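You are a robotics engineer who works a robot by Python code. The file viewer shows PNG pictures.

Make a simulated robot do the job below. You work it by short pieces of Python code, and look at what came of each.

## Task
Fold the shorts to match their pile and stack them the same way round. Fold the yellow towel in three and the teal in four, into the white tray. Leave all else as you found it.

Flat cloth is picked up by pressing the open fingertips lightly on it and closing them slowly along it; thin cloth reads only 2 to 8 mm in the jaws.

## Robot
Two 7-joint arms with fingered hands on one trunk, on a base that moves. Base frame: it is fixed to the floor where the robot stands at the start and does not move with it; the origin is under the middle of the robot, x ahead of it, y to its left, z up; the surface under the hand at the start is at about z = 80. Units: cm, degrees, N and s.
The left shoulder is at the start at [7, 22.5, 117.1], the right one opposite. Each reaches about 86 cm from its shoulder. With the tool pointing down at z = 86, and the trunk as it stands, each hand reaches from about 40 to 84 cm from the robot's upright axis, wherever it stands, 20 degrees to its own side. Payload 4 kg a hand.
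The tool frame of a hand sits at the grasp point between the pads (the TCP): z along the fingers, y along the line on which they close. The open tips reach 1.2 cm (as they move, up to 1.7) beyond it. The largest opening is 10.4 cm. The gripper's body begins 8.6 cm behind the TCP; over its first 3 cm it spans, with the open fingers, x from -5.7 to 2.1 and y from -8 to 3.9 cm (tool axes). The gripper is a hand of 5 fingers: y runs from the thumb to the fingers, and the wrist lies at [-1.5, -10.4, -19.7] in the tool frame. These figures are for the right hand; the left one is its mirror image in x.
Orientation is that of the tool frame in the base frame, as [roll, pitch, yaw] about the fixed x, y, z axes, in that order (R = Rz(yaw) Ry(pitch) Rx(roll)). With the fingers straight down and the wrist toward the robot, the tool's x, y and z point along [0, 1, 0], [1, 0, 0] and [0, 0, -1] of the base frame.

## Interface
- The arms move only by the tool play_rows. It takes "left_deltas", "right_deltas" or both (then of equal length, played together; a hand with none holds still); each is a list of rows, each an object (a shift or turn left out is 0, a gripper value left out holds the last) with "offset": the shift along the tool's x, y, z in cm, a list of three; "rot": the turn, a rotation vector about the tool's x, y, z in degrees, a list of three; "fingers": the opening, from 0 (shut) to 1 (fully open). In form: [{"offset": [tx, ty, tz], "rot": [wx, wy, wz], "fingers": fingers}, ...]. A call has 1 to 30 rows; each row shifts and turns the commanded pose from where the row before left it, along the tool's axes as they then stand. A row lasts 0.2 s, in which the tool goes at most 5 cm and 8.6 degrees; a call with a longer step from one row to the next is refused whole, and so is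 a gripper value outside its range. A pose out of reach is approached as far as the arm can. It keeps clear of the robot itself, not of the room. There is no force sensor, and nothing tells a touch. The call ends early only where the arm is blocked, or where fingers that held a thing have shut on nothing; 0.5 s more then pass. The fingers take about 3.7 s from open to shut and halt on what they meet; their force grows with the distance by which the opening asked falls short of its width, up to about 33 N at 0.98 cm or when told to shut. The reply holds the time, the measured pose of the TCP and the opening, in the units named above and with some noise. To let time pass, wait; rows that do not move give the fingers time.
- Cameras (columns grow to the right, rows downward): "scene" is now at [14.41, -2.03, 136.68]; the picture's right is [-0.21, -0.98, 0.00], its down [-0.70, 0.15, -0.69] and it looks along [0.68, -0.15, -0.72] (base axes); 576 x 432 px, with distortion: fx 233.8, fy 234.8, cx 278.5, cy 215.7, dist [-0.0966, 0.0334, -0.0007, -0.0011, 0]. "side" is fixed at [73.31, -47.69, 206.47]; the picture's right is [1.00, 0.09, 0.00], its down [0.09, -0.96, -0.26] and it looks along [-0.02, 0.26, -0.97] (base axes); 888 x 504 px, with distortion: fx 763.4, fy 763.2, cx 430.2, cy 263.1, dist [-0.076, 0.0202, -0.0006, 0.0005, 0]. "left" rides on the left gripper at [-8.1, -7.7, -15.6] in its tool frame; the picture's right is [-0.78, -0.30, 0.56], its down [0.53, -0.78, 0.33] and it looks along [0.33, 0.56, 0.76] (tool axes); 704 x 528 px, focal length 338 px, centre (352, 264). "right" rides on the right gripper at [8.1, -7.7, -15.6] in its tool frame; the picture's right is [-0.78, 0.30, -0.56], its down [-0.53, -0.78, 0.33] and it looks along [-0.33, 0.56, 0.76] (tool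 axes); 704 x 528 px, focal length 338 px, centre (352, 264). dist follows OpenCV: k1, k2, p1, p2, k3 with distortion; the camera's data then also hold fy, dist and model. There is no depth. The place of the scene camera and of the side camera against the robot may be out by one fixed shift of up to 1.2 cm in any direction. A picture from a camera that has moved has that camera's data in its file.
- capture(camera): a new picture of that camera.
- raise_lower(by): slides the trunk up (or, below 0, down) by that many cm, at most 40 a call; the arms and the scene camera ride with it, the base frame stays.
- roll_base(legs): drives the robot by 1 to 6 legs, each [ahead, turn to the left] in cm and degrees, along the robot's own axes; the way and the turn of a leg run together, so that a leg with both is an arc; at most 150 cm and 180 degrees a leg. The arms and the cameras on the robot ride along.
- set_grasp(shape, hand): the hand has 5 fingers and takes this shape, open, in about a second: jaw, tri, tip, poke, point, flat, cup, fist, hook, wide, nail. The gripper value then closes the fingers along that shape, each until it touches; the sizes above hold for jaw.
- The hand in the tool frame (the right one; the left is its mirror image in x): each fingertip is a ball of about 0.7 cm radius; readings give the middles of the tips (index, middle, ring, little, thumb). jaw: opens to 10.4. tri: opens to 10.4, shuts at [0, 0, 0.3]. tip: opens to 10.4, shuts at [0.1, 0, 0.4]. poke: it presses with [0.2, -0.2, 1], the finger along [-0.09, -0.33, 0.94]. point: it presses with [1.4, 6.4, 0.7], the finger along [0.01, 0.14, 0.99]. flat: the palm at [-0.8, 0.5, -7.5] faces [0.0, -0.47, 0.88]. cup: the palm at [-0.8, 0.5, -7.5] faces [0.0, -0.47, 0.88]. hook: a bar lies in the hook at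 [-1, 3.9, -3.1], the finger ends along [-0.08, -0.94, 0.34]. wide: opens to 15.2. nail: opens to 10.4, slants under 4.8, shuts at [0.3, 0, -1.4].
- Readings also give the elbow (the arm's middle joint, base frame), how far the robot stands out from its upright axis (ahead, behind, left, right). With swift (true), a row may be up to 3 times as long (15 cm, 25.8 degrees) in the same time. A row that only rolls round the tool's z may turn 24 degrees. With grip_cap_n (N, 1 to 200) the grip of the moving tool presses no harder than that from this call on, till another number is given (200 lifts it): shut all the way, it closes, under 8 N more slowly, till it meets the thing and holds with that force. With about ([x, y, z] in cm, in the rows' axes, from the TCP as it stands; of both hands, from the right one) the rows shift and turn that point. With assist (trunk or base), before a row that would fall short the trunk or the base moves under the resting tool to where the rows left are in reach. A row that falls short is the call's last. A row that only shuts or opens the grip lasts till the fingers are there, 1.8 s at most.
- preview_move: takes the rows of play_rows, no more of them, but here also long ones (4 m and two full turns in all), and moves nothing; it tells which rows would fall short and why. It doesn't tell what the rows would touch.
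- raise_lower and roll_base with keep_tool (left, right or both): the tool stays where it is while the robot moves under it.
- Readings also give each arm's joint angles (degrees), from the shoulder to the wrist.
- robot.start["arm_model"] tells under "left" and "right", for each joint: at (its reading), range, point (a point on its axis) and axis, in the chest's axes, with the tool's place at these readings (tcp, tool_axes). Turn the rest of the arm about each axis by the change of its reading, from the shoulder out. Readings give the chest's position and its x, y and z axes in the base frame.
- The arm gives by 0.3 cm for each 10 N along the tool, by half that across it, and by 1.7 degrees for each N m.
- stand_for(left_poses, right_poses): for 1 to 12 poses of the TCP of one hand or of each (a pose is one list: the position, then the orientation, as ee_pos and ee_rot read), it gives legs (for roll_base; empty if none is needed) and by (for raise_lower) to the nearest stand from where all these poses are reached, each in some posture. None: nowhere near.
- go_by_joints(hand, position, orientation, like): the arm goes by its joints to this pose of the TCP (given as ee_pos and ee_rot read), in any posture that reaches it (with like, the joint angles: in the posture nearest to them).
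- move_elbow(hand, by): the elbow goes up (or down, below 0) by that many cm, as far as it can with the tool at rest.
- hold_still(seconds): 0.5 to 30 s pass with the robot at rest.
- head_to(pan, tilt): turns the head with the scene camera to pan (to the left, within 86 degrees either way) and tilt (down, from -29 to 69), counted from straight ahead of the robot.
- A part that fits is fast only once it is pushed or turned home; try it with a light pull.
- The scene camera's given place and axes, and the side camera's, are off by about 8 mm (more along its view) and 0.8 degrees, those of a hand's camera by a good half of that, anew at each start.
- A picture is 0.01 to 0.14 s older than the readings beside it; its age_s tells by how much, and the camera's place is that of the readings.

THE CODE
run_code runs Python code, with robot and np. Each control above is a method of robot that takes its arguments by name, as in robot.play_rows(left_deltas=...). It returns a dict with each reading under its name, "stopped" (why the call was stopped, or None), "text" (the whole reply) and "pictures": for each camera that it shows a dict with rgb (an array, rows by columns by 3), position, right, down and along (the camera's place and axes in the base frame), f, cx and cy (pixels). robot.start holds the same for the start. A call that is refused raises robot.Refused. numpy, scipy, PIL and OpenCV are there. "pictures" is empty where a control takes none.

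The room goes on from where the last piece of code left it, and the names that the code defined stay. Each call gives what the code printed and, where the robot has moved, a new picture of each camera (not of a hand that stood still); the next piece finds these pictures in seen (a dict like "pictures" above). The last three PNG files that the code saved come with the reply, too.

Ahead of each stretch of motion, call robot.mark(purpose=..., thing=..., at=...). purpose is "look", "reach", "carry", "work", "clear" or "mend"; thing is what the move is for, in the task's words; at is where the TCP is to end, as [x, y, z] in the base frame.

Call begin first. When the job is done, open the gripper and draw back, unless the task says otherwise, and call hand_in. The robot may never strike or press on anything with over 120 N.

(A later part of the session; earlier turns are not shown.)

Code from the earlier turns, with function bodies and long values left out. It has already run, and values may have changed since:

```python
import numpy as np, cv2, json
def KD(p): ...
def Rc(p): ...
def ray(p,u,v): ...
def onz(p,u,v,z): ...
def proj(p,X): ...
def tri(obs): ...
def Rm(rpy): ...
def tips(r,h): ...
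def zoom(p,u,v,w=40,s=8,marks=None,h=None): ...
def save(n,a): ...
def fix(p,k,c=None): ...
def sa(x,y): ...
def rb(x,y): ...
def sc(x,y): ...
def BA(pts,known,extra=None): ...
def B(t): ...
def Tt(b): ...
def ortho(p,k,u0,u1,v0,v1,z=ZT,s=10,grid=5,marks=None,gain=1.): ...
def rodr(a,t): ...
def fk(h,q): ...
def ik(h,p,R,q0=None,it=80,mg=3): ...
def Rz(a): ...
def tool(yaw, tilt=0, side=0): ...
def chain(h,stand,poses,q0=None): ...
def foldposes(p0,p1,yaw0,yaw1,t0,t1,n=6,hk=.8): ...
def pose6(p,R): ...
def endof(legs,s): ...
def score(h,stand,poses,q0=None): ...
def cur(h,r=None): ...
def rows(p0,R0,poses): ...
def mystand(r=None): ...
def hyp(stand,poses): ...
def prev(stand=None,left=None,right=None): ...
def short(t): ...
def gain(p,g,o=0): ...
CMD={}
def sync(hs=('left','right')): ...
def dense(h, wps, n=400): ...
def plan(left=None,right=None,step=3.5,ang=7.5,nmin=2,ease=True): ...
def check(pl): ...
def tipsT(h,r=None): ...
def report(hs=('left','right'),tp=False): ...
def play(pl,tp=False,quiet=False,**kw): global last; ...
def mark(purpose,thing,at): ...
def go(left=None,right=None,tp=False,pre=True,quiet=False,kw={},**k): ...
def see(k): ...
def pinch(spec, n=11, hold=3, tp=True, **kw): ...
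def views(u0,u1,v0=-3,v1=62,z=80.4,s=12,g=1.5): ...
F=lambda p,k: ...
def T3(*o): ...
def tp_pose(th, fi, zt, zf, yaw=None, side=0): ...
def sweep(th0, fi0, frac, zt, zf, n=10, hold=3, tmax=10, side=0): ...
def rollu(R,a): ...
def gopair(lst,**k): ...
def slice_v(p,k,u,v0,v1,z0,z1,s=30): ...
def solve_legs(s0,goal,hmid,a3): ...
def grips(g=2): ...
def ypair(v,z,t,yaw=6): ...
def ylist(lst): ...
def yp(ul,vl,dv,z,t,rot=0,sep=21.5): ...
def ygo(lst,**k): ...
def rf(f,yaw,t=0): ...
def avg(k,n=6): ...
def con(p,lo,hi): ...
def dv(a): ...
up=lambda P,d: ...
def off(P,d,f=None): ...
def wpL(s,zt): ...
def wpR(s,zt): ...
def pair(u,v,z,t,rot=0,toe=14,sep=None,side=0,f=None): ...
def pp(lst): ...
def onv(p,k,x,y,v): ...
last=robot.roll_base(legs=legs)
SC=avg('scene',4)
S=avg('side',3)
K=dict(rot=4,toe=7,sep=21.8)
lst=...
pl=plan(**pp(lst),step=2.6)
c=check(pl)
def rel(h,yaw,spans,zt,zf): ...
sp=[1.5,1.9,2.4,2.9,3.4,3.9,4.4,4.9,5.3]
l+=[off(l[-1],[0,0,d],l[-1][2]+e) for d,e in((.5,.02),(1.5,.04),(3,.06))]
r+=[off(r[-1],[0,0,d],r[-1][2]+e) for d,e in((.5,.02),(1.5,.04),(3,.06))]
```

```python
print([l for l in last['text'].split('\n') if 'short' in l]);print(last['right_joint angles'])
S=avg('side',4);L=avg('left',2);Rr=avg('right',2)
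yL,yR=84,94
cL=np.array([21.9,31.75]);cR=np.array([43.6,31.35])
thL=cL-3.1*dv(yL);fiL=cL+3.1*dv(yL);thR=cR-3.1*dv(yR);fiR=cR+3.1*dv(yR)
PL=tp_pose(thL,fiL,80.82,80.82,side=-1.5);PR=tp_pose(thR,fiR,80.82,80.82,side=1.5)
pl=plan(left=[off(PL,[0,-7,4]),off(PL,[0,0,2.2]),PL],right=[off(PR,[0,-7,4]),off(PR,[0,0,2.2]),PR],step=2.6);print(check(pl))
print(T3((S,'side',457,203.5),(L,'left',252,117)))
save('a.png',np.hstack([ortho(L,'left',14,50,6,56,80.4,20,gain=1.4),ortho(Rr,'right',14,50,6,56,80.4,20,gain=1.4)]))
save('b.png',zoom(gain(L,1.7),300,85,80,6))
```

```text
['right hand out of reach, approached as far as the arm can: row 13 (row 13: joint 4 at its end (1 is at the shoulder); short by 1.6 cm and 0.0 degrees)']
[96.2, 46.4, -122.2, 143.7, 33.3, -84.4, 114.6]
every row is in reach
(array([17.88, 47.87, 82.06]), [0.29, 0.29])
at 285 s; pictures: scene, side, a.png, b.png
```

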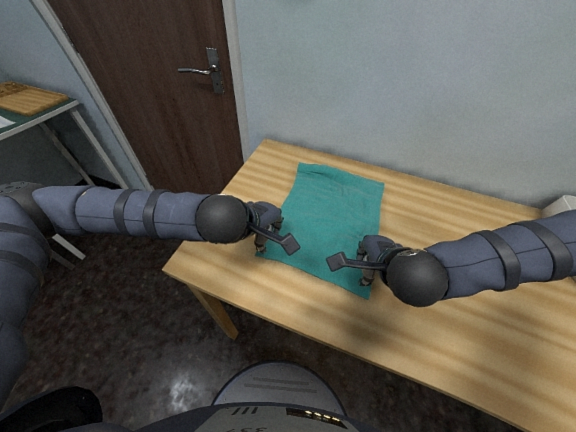

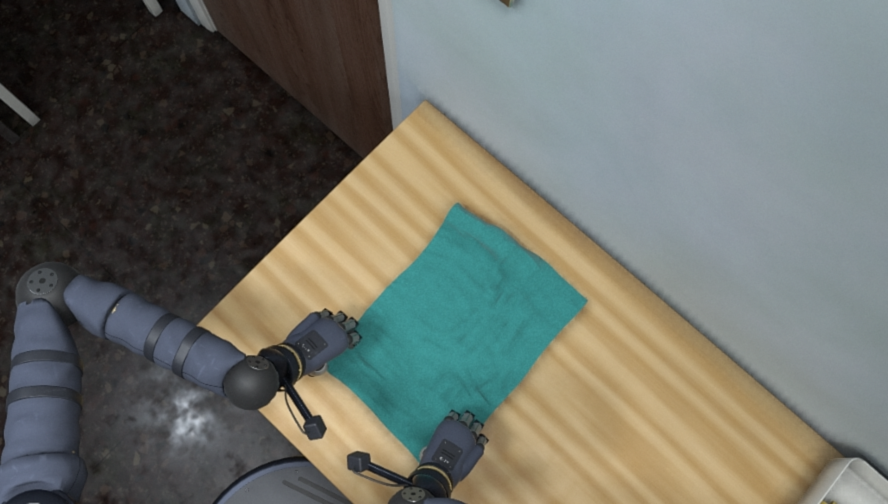

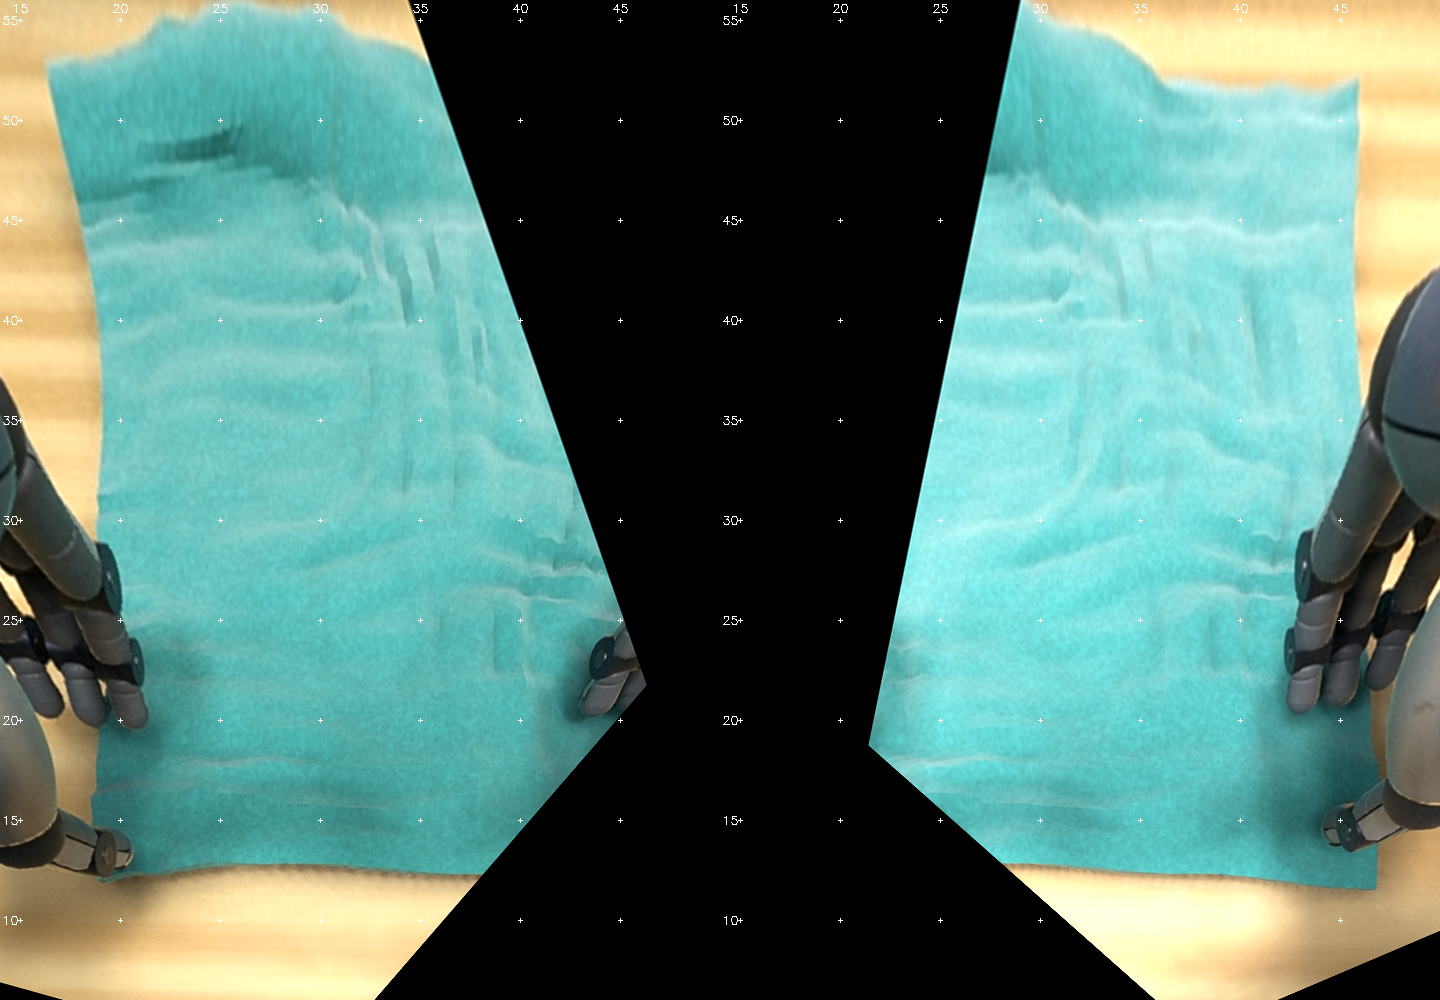

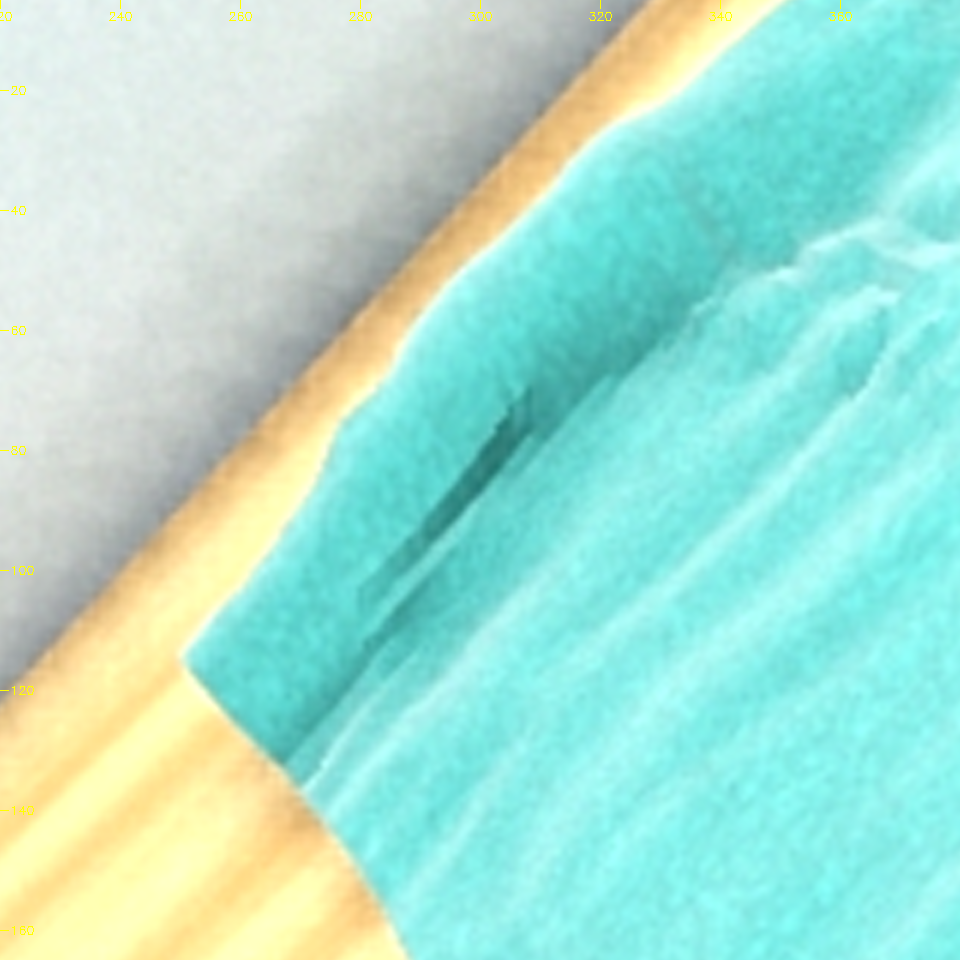

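```python
mark('reach','teal towel',PL[0])
ok=play(pl,tp=True)
eL=cur('left')[0][2]-CMD['left'][0][2];eR=cur('right')[0][2]-CMD['right'][0][2]
if ok and 0.1<eL<0.45 and 0.1<eR<0.45:
    sl=sweep(thL,fiL,0.5,80.84,80.84,n=10,hold=2,side=-1.5);sr=sweep(thR,fiR,0.5,80.84,80.84,n=10,hold=2,side=1.5)
    ease_=(0.15,0.3,0.4,0.5,0.7,1.3,2.4,3.6)
    mark('work','teal towel',sl[-1][0])
    play({'left':sl+[off(sl[-1],[0,0,d]) for d in ease_],'right':sr+[off(sr[-1],[0,0,d]) for d in ease_]},tp=True,grip_cap_n=14)
grips(1.8)
```

```text
left at [21.91 31.75 81.45] err [0.02 0.   0.27] rot err [ 0.1 -0.1  0.2] open 4.7 elbow [ -3.  -0. 103.]
   tips [[22.84, 34.84, 81.12], [21.19, 34.85, 81.1], [19.38, 35.04, 81.41], [17.91, 35.44, 82.59], [21.4, 28.61, 81.05]] 
   tool [[-0.6, 3.16, 0.4], [1.05, 3.0, 0.37], [2.86, 3.01, 0.01], [4.33, 3.28, -1.21], [0.2, -3.18, 0.34]]
right at [43.58 31.37 81.47] err [-0.03  0.02  0.29] rot err [-0.2  0.3  0.1] open 4.66 elbow [ 75.  18. 114.]
   tips [[42.79, 34.24, 81.19], [44.51, 34.33, 81.04], [46.12, 34.73, 81.41], [47.65, 34.8, 82.61], [43.74, 28.22, 81.09]] 
   tool [[0.57, 2.92, 0.33], [-1.15, 2.88, 0.43], [-2.78, 3.17, 0.01], [-4.27, 3.14, -1.24], [0.06, -3.15, 0.34]]
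left at [21.86 31.79 84.77] err [-0.03  0.06 -0.03] rot err [-0.2 -0.2  0.1] open 0.67 elbow [ -4.  -0. 105.]
   tips [[22.61, 32.95, 84.47], [20.85, 32.98, 84.4], [19.22, 32.65, 84.65], [17.62, 33.02, 85.84], [21.91, 31.31, 84.69]] 
   tool [[-0.61, 1.21, 0.39], [1.14, 1.06, 0.4], [2.72, 0.58, 0.07], [4.31, 0.86, -1.15], [-0.09, -0.47, 0.06]]
right at [43.62 31.3  84.85] err [ 0.01 -0.03  0.05] rot err [-0.1  0.3  0.2] open 0.62 elbow [ 75.  17. 115.]
   tips [[42.9, 32.5, 84.56], [44.61, 32.55, 84.36], [46.42, 32.07, 84.79], [47.88, 32.36, 85.98], [43.37, 30.75, 84.66]] 
   tool [[0.62, 1.23, 0.38], [-1.09, 1.15, 0.53], [-2.85, 0.56, 0.0], [-4.29, 0.82, -1.22], [0.28, -0.54, 0.17]]
at 292 s; pictures: scene, right, left, side, a.png
```

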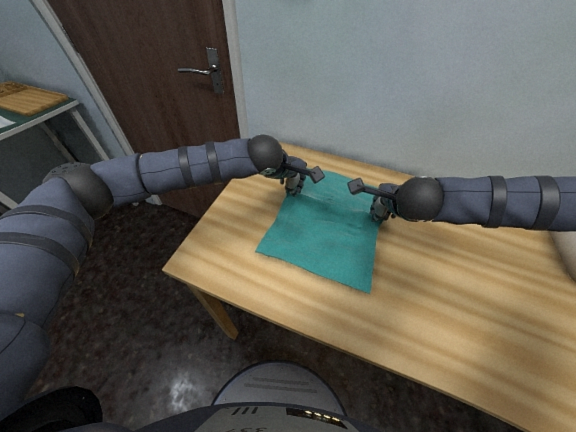

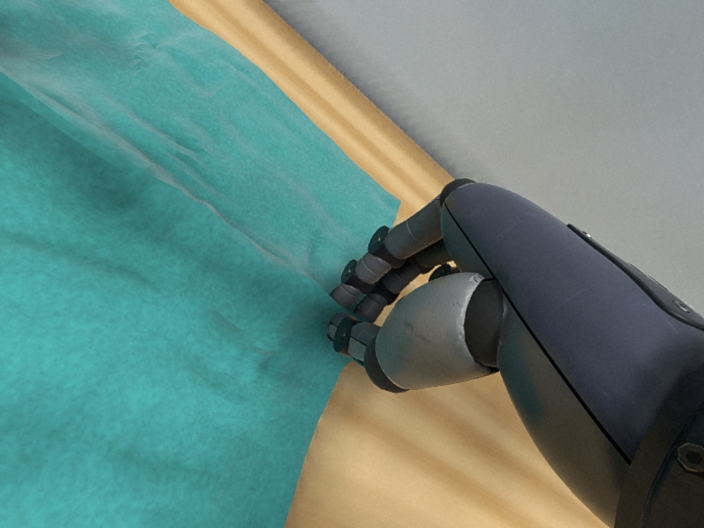

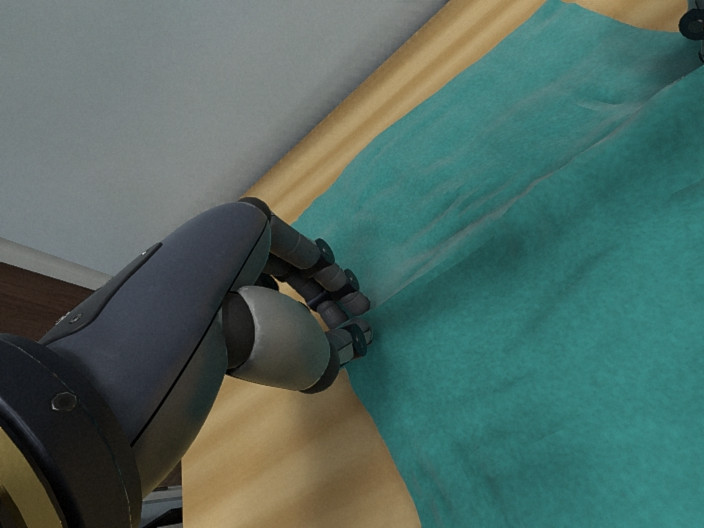

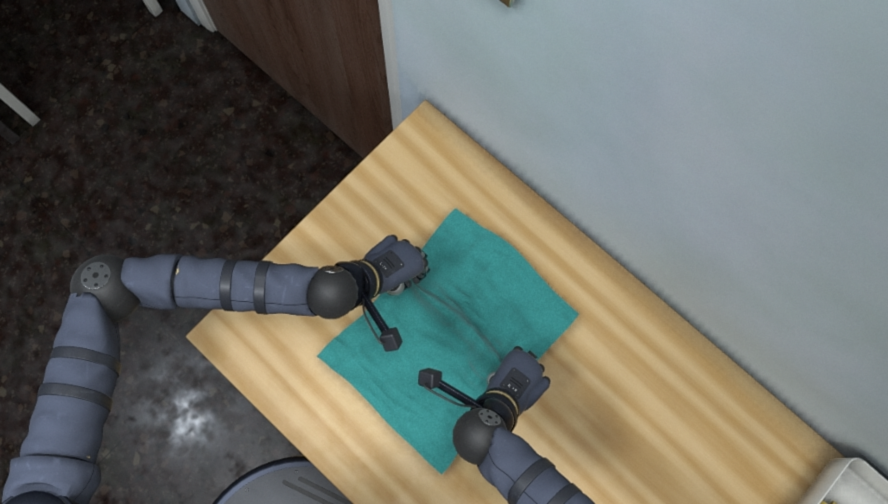

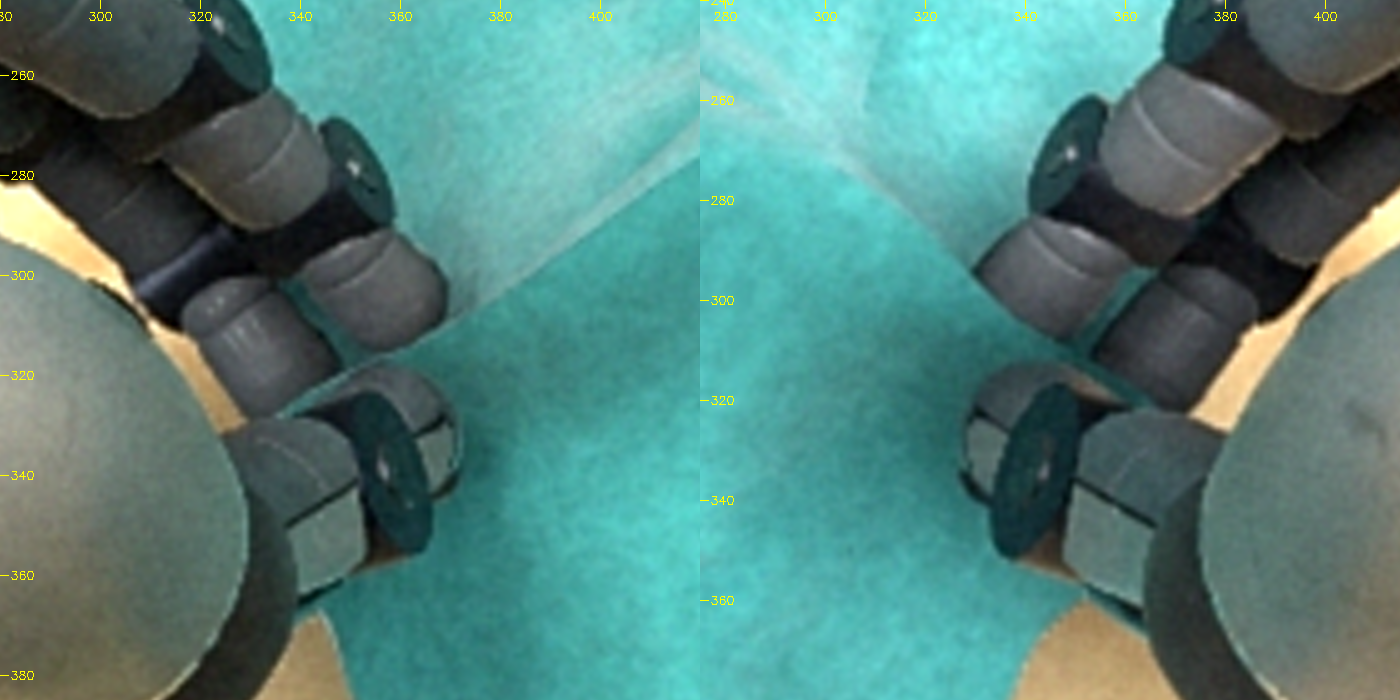

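```python
SEP=float(np.linalg.norm(CMD['right'][0]-CMD['left'][0]));print(SEP)
lst=[pair(32.5,32,94,8,-1,5,side=1),pair(30,37,105,20,-2,6)]
mark('work','teal towel',lst[-1][0][0])
go(**pp(lst),step=2.6)
SC=avg('scene',4);L=avg('left',2);Rr=avg('right',2)
save('a.png',zoom(gain(SC,1.6),340,150,75,6))
```

```text
21.726538881413955
left at [ 19.08  37.55 105.  ] err [-0.07  0.17  0.  ] rot err [-0.4 -0.   0.4] open 0.55 elbow [ -5.  -0. 112.]
right at [ 40.94  36.65 105.  ] err [0.08 0.02 0.  ] rot err [-0.2  0.4  0.1] open 0.5 elbow [ 74.  16. 123.]
at 296 s; pictures: scene, right, left, side, a.png
```

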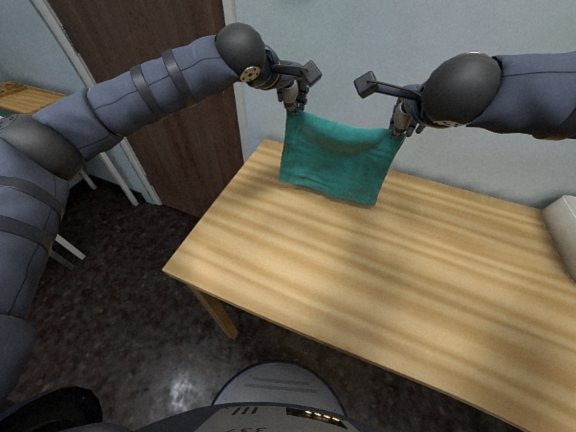

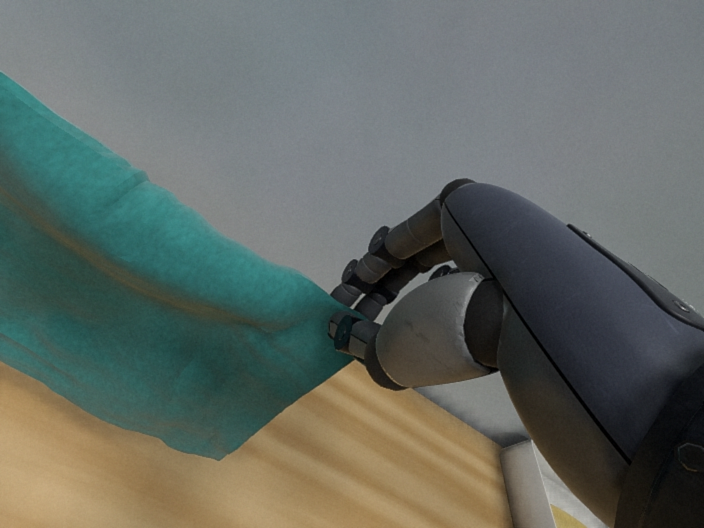

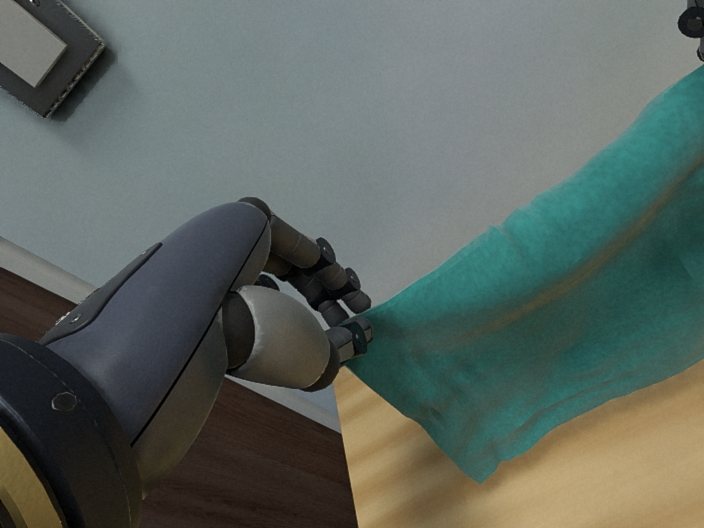

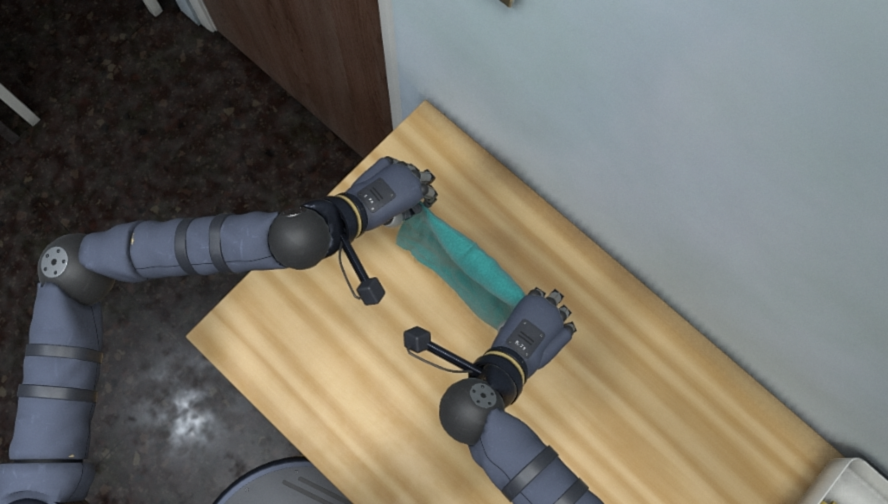

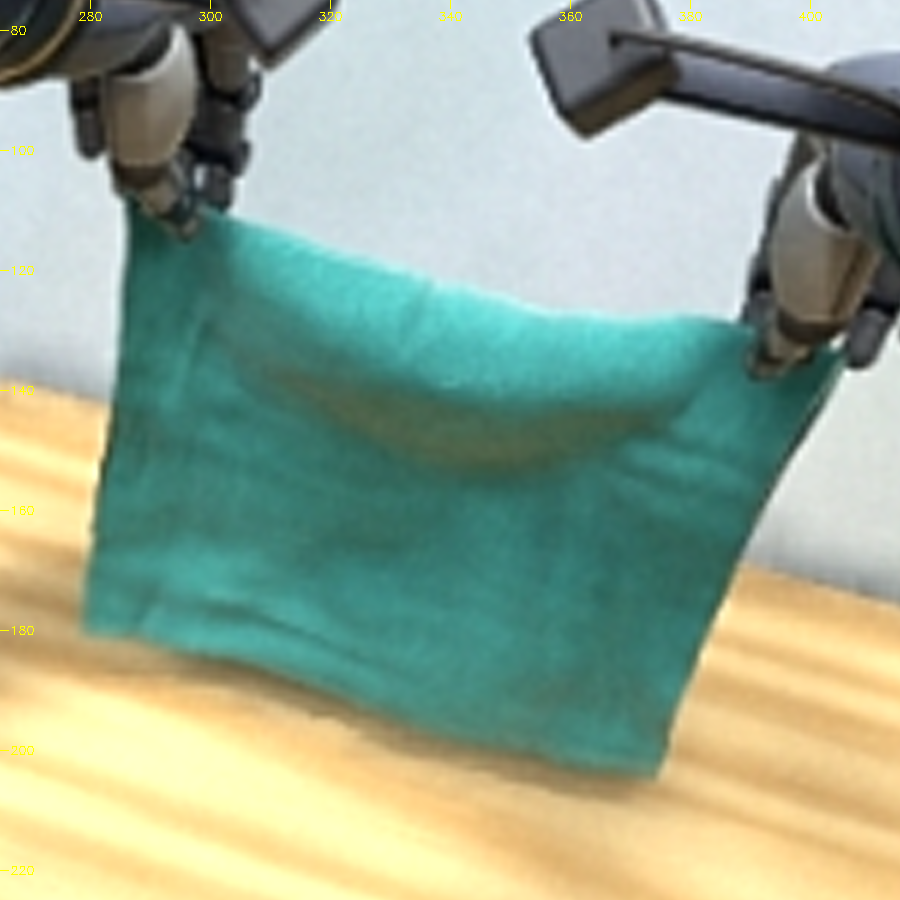

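```python
print(T3((SC,'scene',278.5,180),(L,'left',481,484)),T3((SC,'scene',374.5,204.5),(Rr,'right',219,460)))
def along(s,z,t,c=(60.5,25.5),n=45,**k):
    p=np.array(c)+s*dv(n);return pair(p[0],p[1],z,t,n-90,**k)
lay=[along(-1.5,102.5,16,toe=6),along(1,99.3,13,toe=6),along(10.5,90.5,5,toe=6),along(17,85,0,toe=6),along(19.5,82.2,-3,toe=6)]
for h in (75,70,65): print(h,short(prev((39.9,-25.1,h,111.9),**pp(lay)))[:400])
c2=np.array([60.5,25.5])+10.5*dv(45)
pin=[pair(*c2,86,0,45,16,sep=16,side=5),pair(*c2,81.3,0,45,16,sep=16,side=5),pair(*c2,103,15,40,16,sep=16,side=3)]
for st in [(92,-25,115,111.9),(96,-25,120,111.9),(92,-25,105,111.9)]: print(st,short(prev(st,**pp(pin)))[:400])
```

```text
(array([16.11, 34.91, 84.59]), [0.02, 0.02]) (array([43.27, 35.85, 84.76]), [0.11, 0.11])
75 left hand would fall short: row 5 (row 5: the arm is stretched; short by 3.3 cm and 3.0 degrees; no clear posture reaches the last pose from here; it 
70 left hand would fall short: row 5 (row 5: the arm is stretched; short by 1.3 cm and 1.0 degrees; no clear posture reaches the last pose from here; it 
65 every row is in reach
(92, -25, 115, 111.9) every row is in reach
(96, -25, 120, 111.9) every row is in reach
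(92, -25, 105, 111.9) every row is in reach
at 296 s; pictures: scene, side
```

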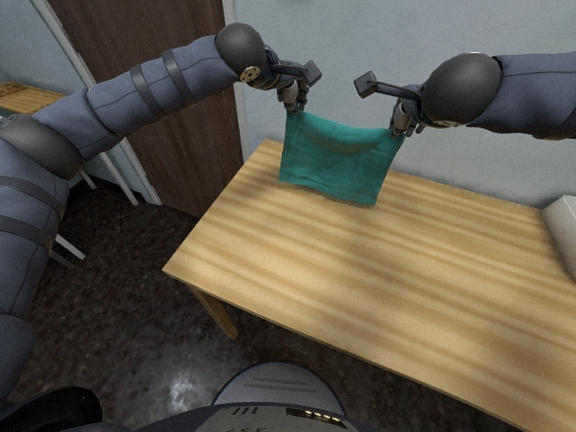

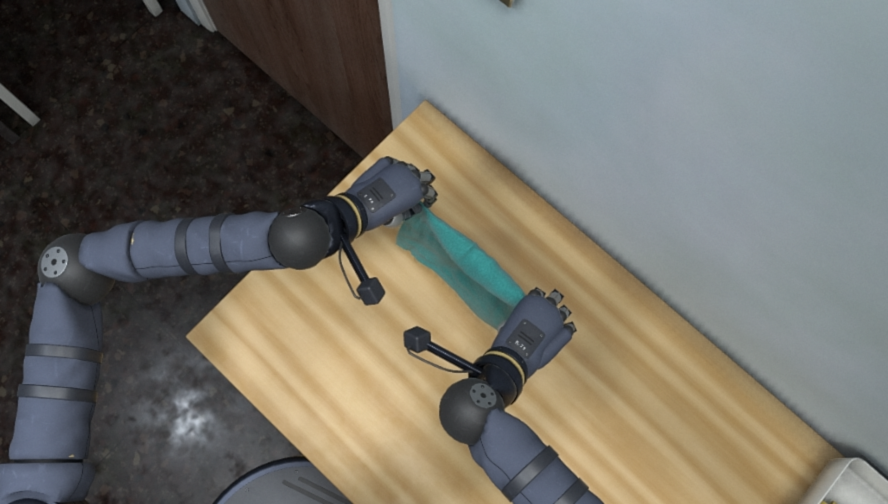

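```python
c0=(59.5,23.5)
lay=[along(-1.5,102.8,16,c0,toe=6),along(1,99.8,13,c0,toe=6),along(10.5,90.8,5,c0,toe=6),along(17.3,85,0,c0,toe=6),along(20,82.2,-2,c0,toe=6)]
c=short(prev((39.9,-25.1,69,111.9),**pp(lay)));print(c)
if 'short' not in c:
    mark('carry','teal towel',lay[-1][0][0])
    last=robot.roll_base(legs=[[0,-39]]);sync();print(last['stopped'],mystand());report()
    go(**pp(lay),step=2.2,tp=True)
    print(last['left_joint angles'],last['right_joint angles'])
    views(40,95,5,60,80.6,15,1.4)
```

```text
every row is in reach
None (np.float64(39.93633510916311), np.float64(-25.155604815516263), np.float64(68.22369603937142), np.float64(111.9))
left at [ 63.7   36.39 104.91] err [0. 0. 0.] rot err [0. 0. 0.] open 0.55 elbow [ 21.  23. 112.]
right at [ 80.05  21.85 104.98] err [0. 0. 0.] rot err [0. 0. 0.] open 0.53 elbow [ 92. -16. 123.]
left at [65.87 45.37 82.16] err [-0.1   0.05 -0.04] rot err [ 0.2  0.  -0. ] open 0.55 elbow [ 35.  19. 105.]
   tips [[67.14, 45.63, 81.72], [65.88, 46.85, 81.68], [64.56, 47.7, 82.11], [63.72, 49.06, 83.39], [65.64, 44.83, 82.09]] 
   tool [[-0.6, 1.17, 0.4], [1.14, 0.96, 0.45], [2.63, 0.45, 0.04], [4.22, 0.61, -1.24], [-0.28, -0.51, 0.09]]
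right at [81.27 29.95 82.24] err [-0.06 -0.01  0.04] rot err [ 0.2 -0.   0.3] open 0.55 elbow [ 88.  -5. 113.]
   tips [[81.53, 31.2, 81.79], [82.83, 30.15, 81.67], [83.84, 28.65, 82.3], [85.06, 27.81, 83.49], [80.94, 29.53, 82.11]] 
   tool [[0.57, 1.15, 0.42], [-1.09, 1.15, 0.53], [-2.82, 0.59, -0.08], [-4.3, 0.66, -1.28], [-0.01, -0.53, 0.15]]
[77.5, 1.3, -77.3, 30.8, 73.1, -50.4, -0.5] [93.5, 30.3, -113.1, 82.0, 58.6, -59.9, 83.5]
at 305 s; pictures: scene, right, left, side, a.png
```

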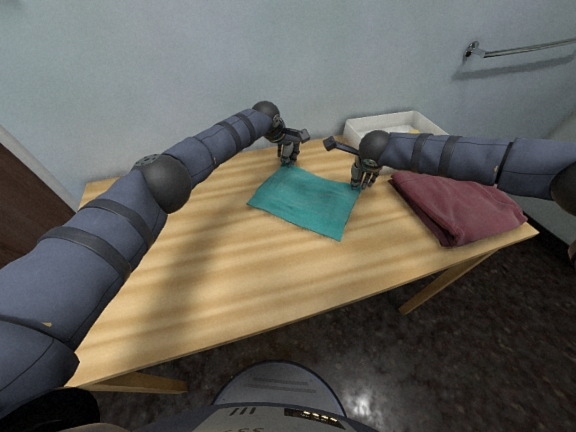

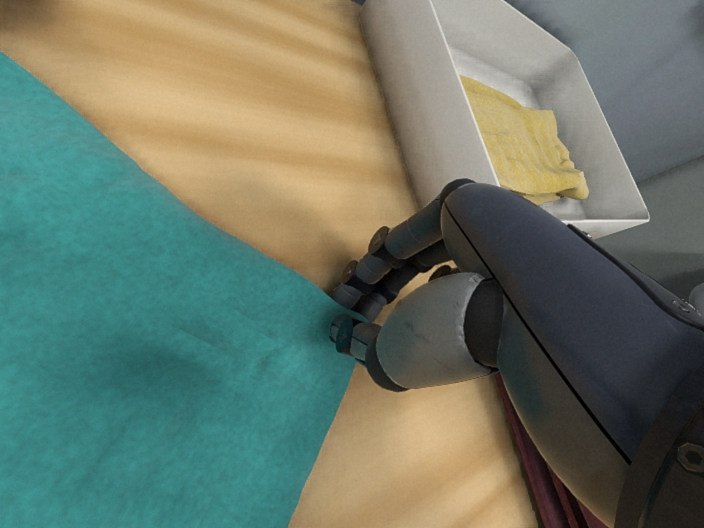

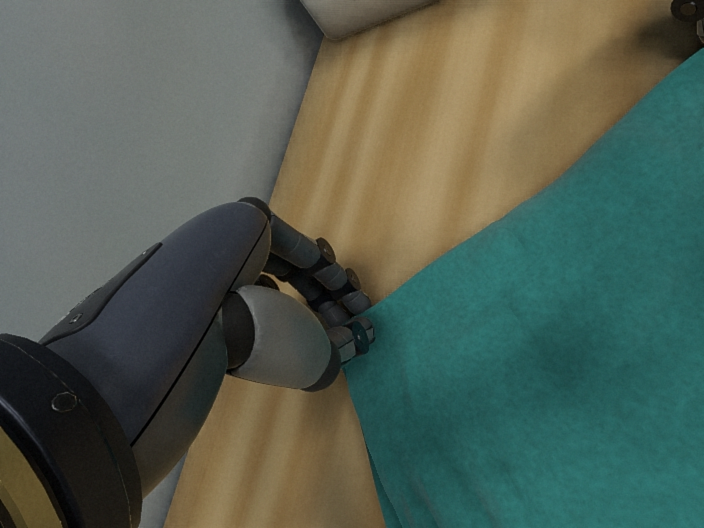

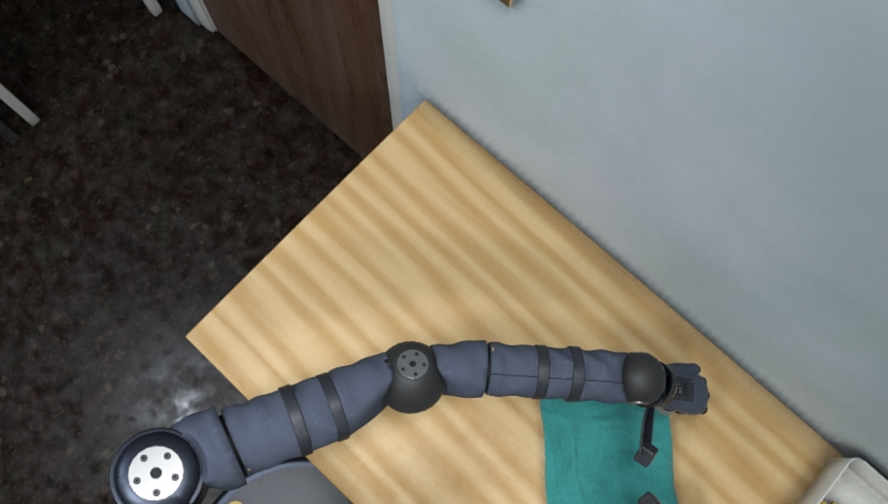

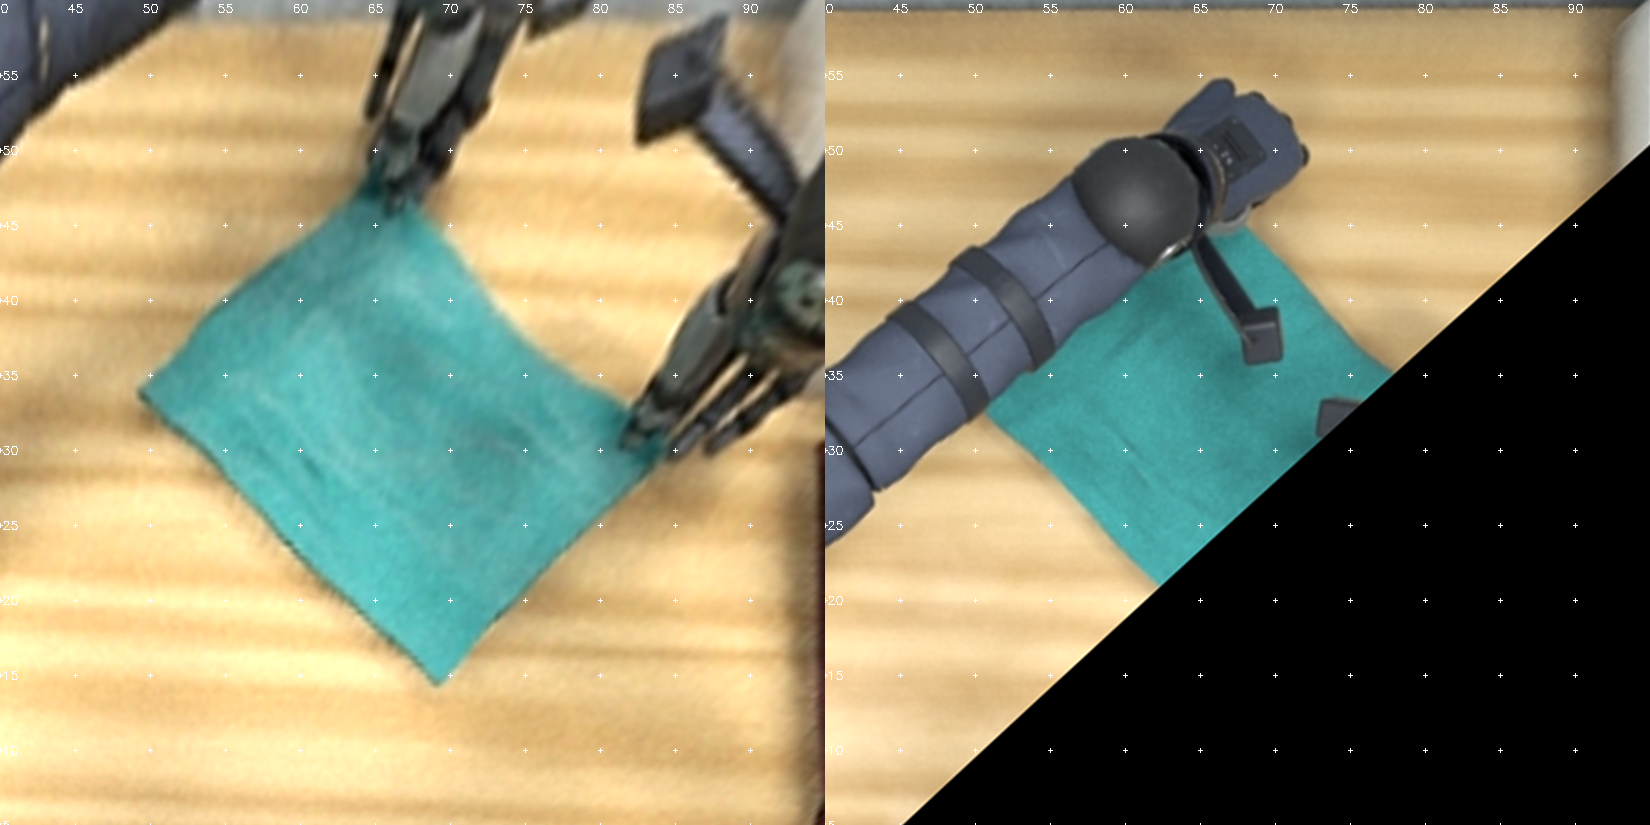

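```python
lst=[along(20.4,82.1,-2,c0,toe=6,f=0.2),along(20.4,85.5,0,c0,toe=6,f=0.3),pair(68,34,92,2,-24,11,sep=20,f=0.4),pair(63.5,31,94,0,-2,16,sep=17,side=5,f=0.5)]
mark('clear','teal towel',lst[-1][0][0])
go(**pp(lst),step=2.4)
SC=avg('scene',4);L=avg('left',2);Rr=avg('right',2)
save('a.png',np.hstack([ortho(L,'left',45,90,10,52,80.7,20,gain=1.5),ortho(Rr,'right',45,90,10,52,80.7,20,gain=1.5)]))
save('b.png',zoom(gain(SC,1.6),305,200,70,7,h=50))
```

```text
left at [54.92 31.33 94.06] err [-0.09  0.03  0.06] rot err [ 0.3  0.2 -0.1] open 5.14 elbow [ 18.  22. 110.]
right at [71.94 30.75 94.  ] err [-0.05  0.04  0.  ] rot err [ 0.1 -0.1  0. ] open 5.14 elbow [ 90.  -7. 116.]
at 309 s; pictures: scene, right, left, side, a.png, b.png
```

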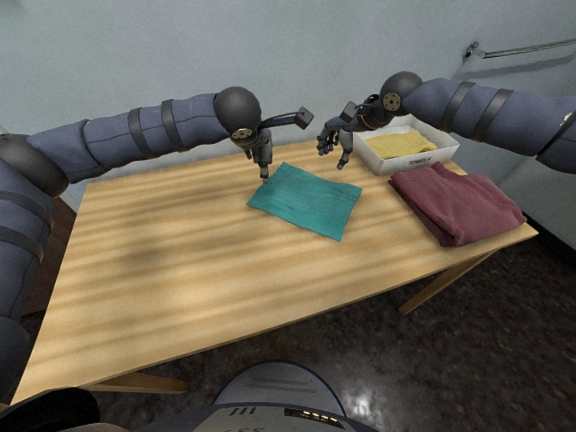

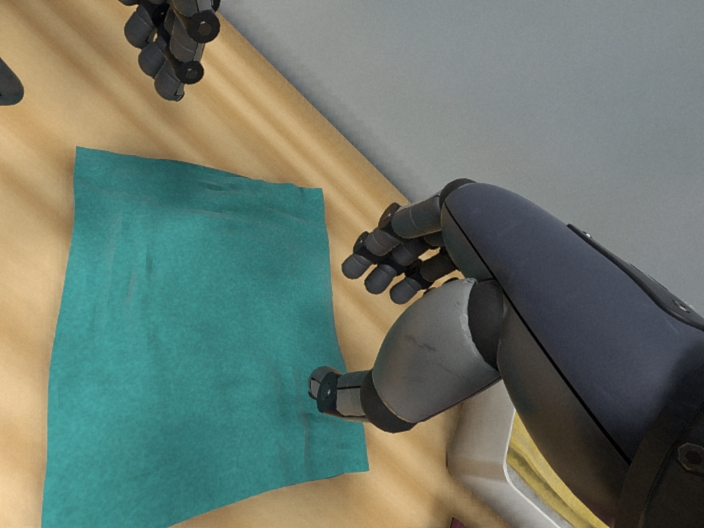

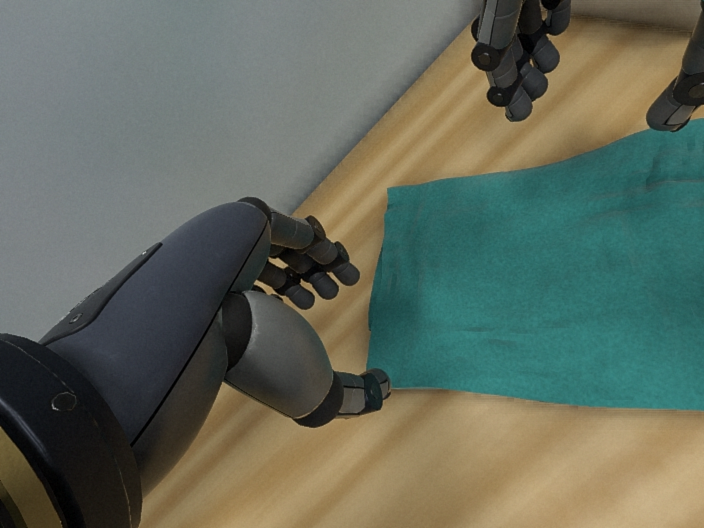

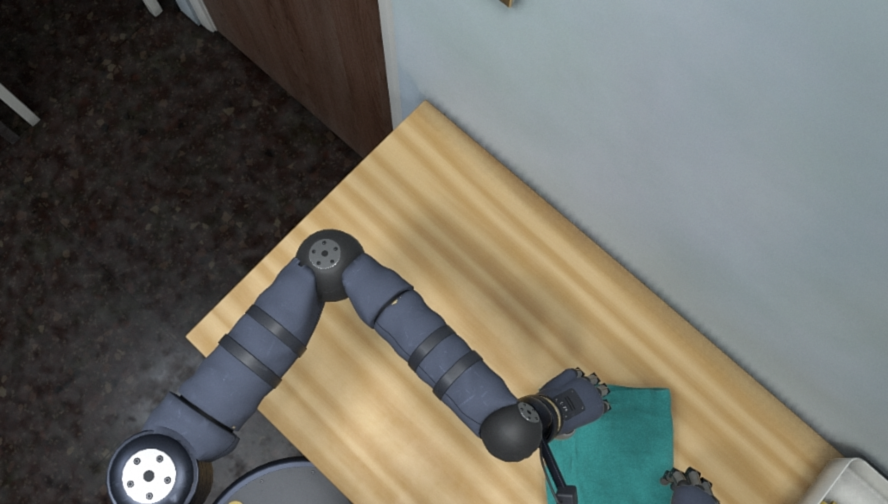

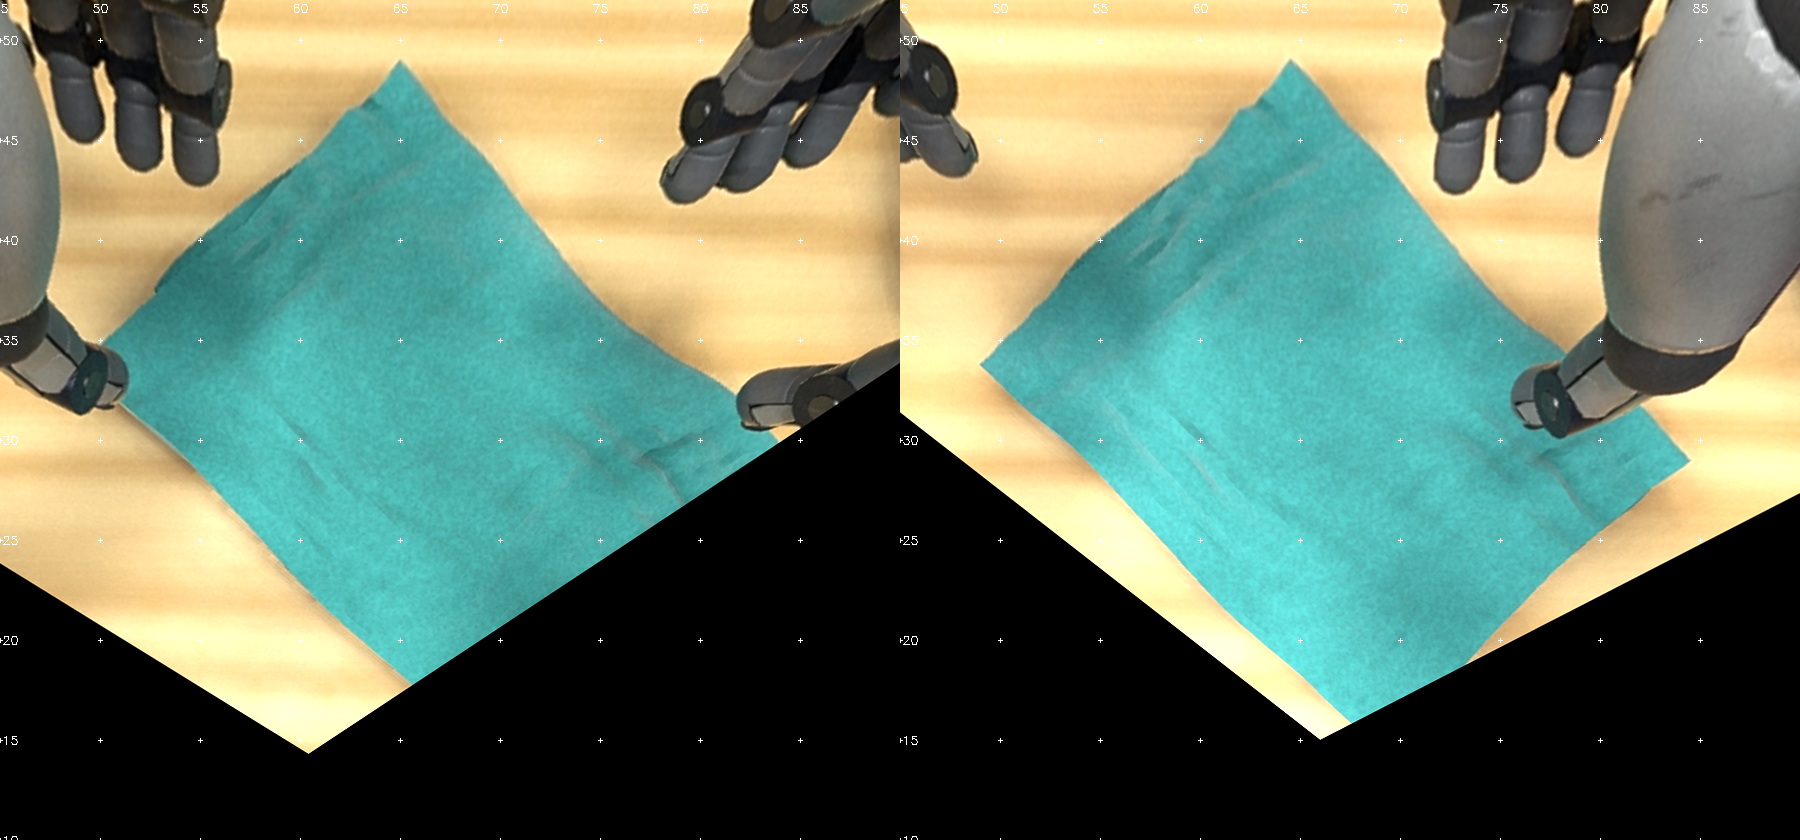

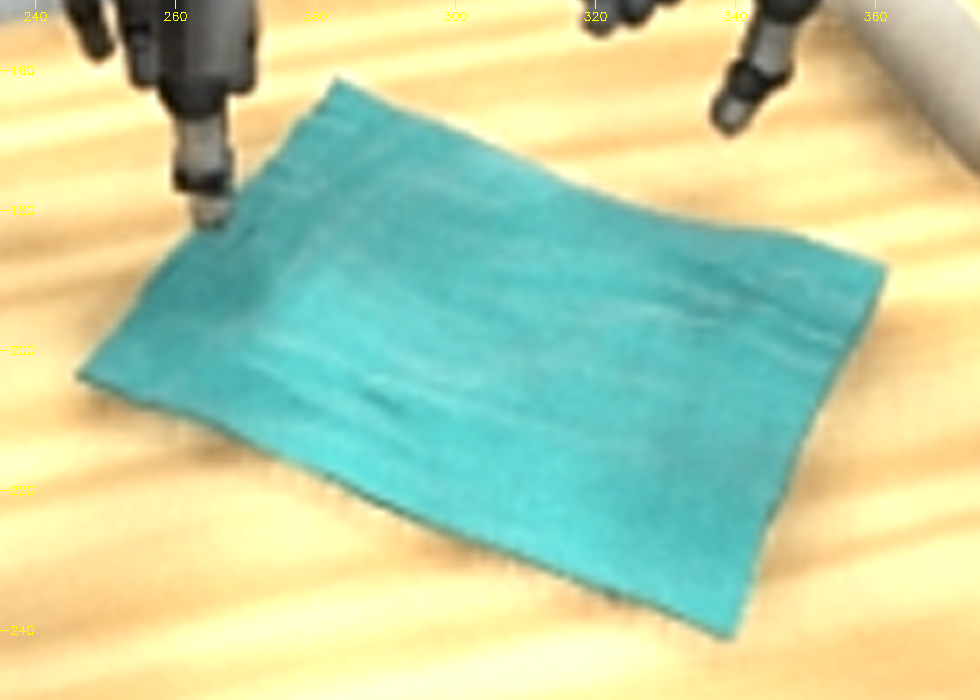

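```python
S=avg('side',4)
for n,xy in [('nearL',(318,356)),('nearR',(444,473)),('farL0',(457,204)),('farR0',(587,300)),('farL',(456,208)),('farR',(579,314))]: print(n,Tt(onz(fix(S,'side'),*xy,80.4)).round(1))
L=avg('left',6);Rr=avg('right',6);SC=avg('scene',16)
save('a.png',zoom(gain(L,2.2),385,295,55,8,h=110)[::1,::1])
save('b.png',zoom(gain(SC,1.8),340,215,32,14))
def flat(im):
    g=im.astype(np.float32)[...,1];return np.clip(128+14*(cv2.GaussianBlur(g,(0,0),5)-cv2.GaussianBlur(g,(0,0),40)),0,255).astype(np.uint8)
save('c.png',np.dstack([np.hstack([flat(ortho(L,'left',45,90,10,52,80.7,20,grid=0,gain=1.5)),flat(ortho(Rr,'right',45,90,10,52,80.7,20,grid=0,gain=1.5))])]*3))
```

```text
nearL [18.9 12.9 80.4]
nearR [47.1 13.3 80.4]
farL0 [17.9 48.3 80.4]
farR0 [45.6 50.7 80.4]
farL [18.3 47.6 80.4]
farR [46.2 47.9 80.4]
at 309 s; pictures: a.png, b.png, c.png
```

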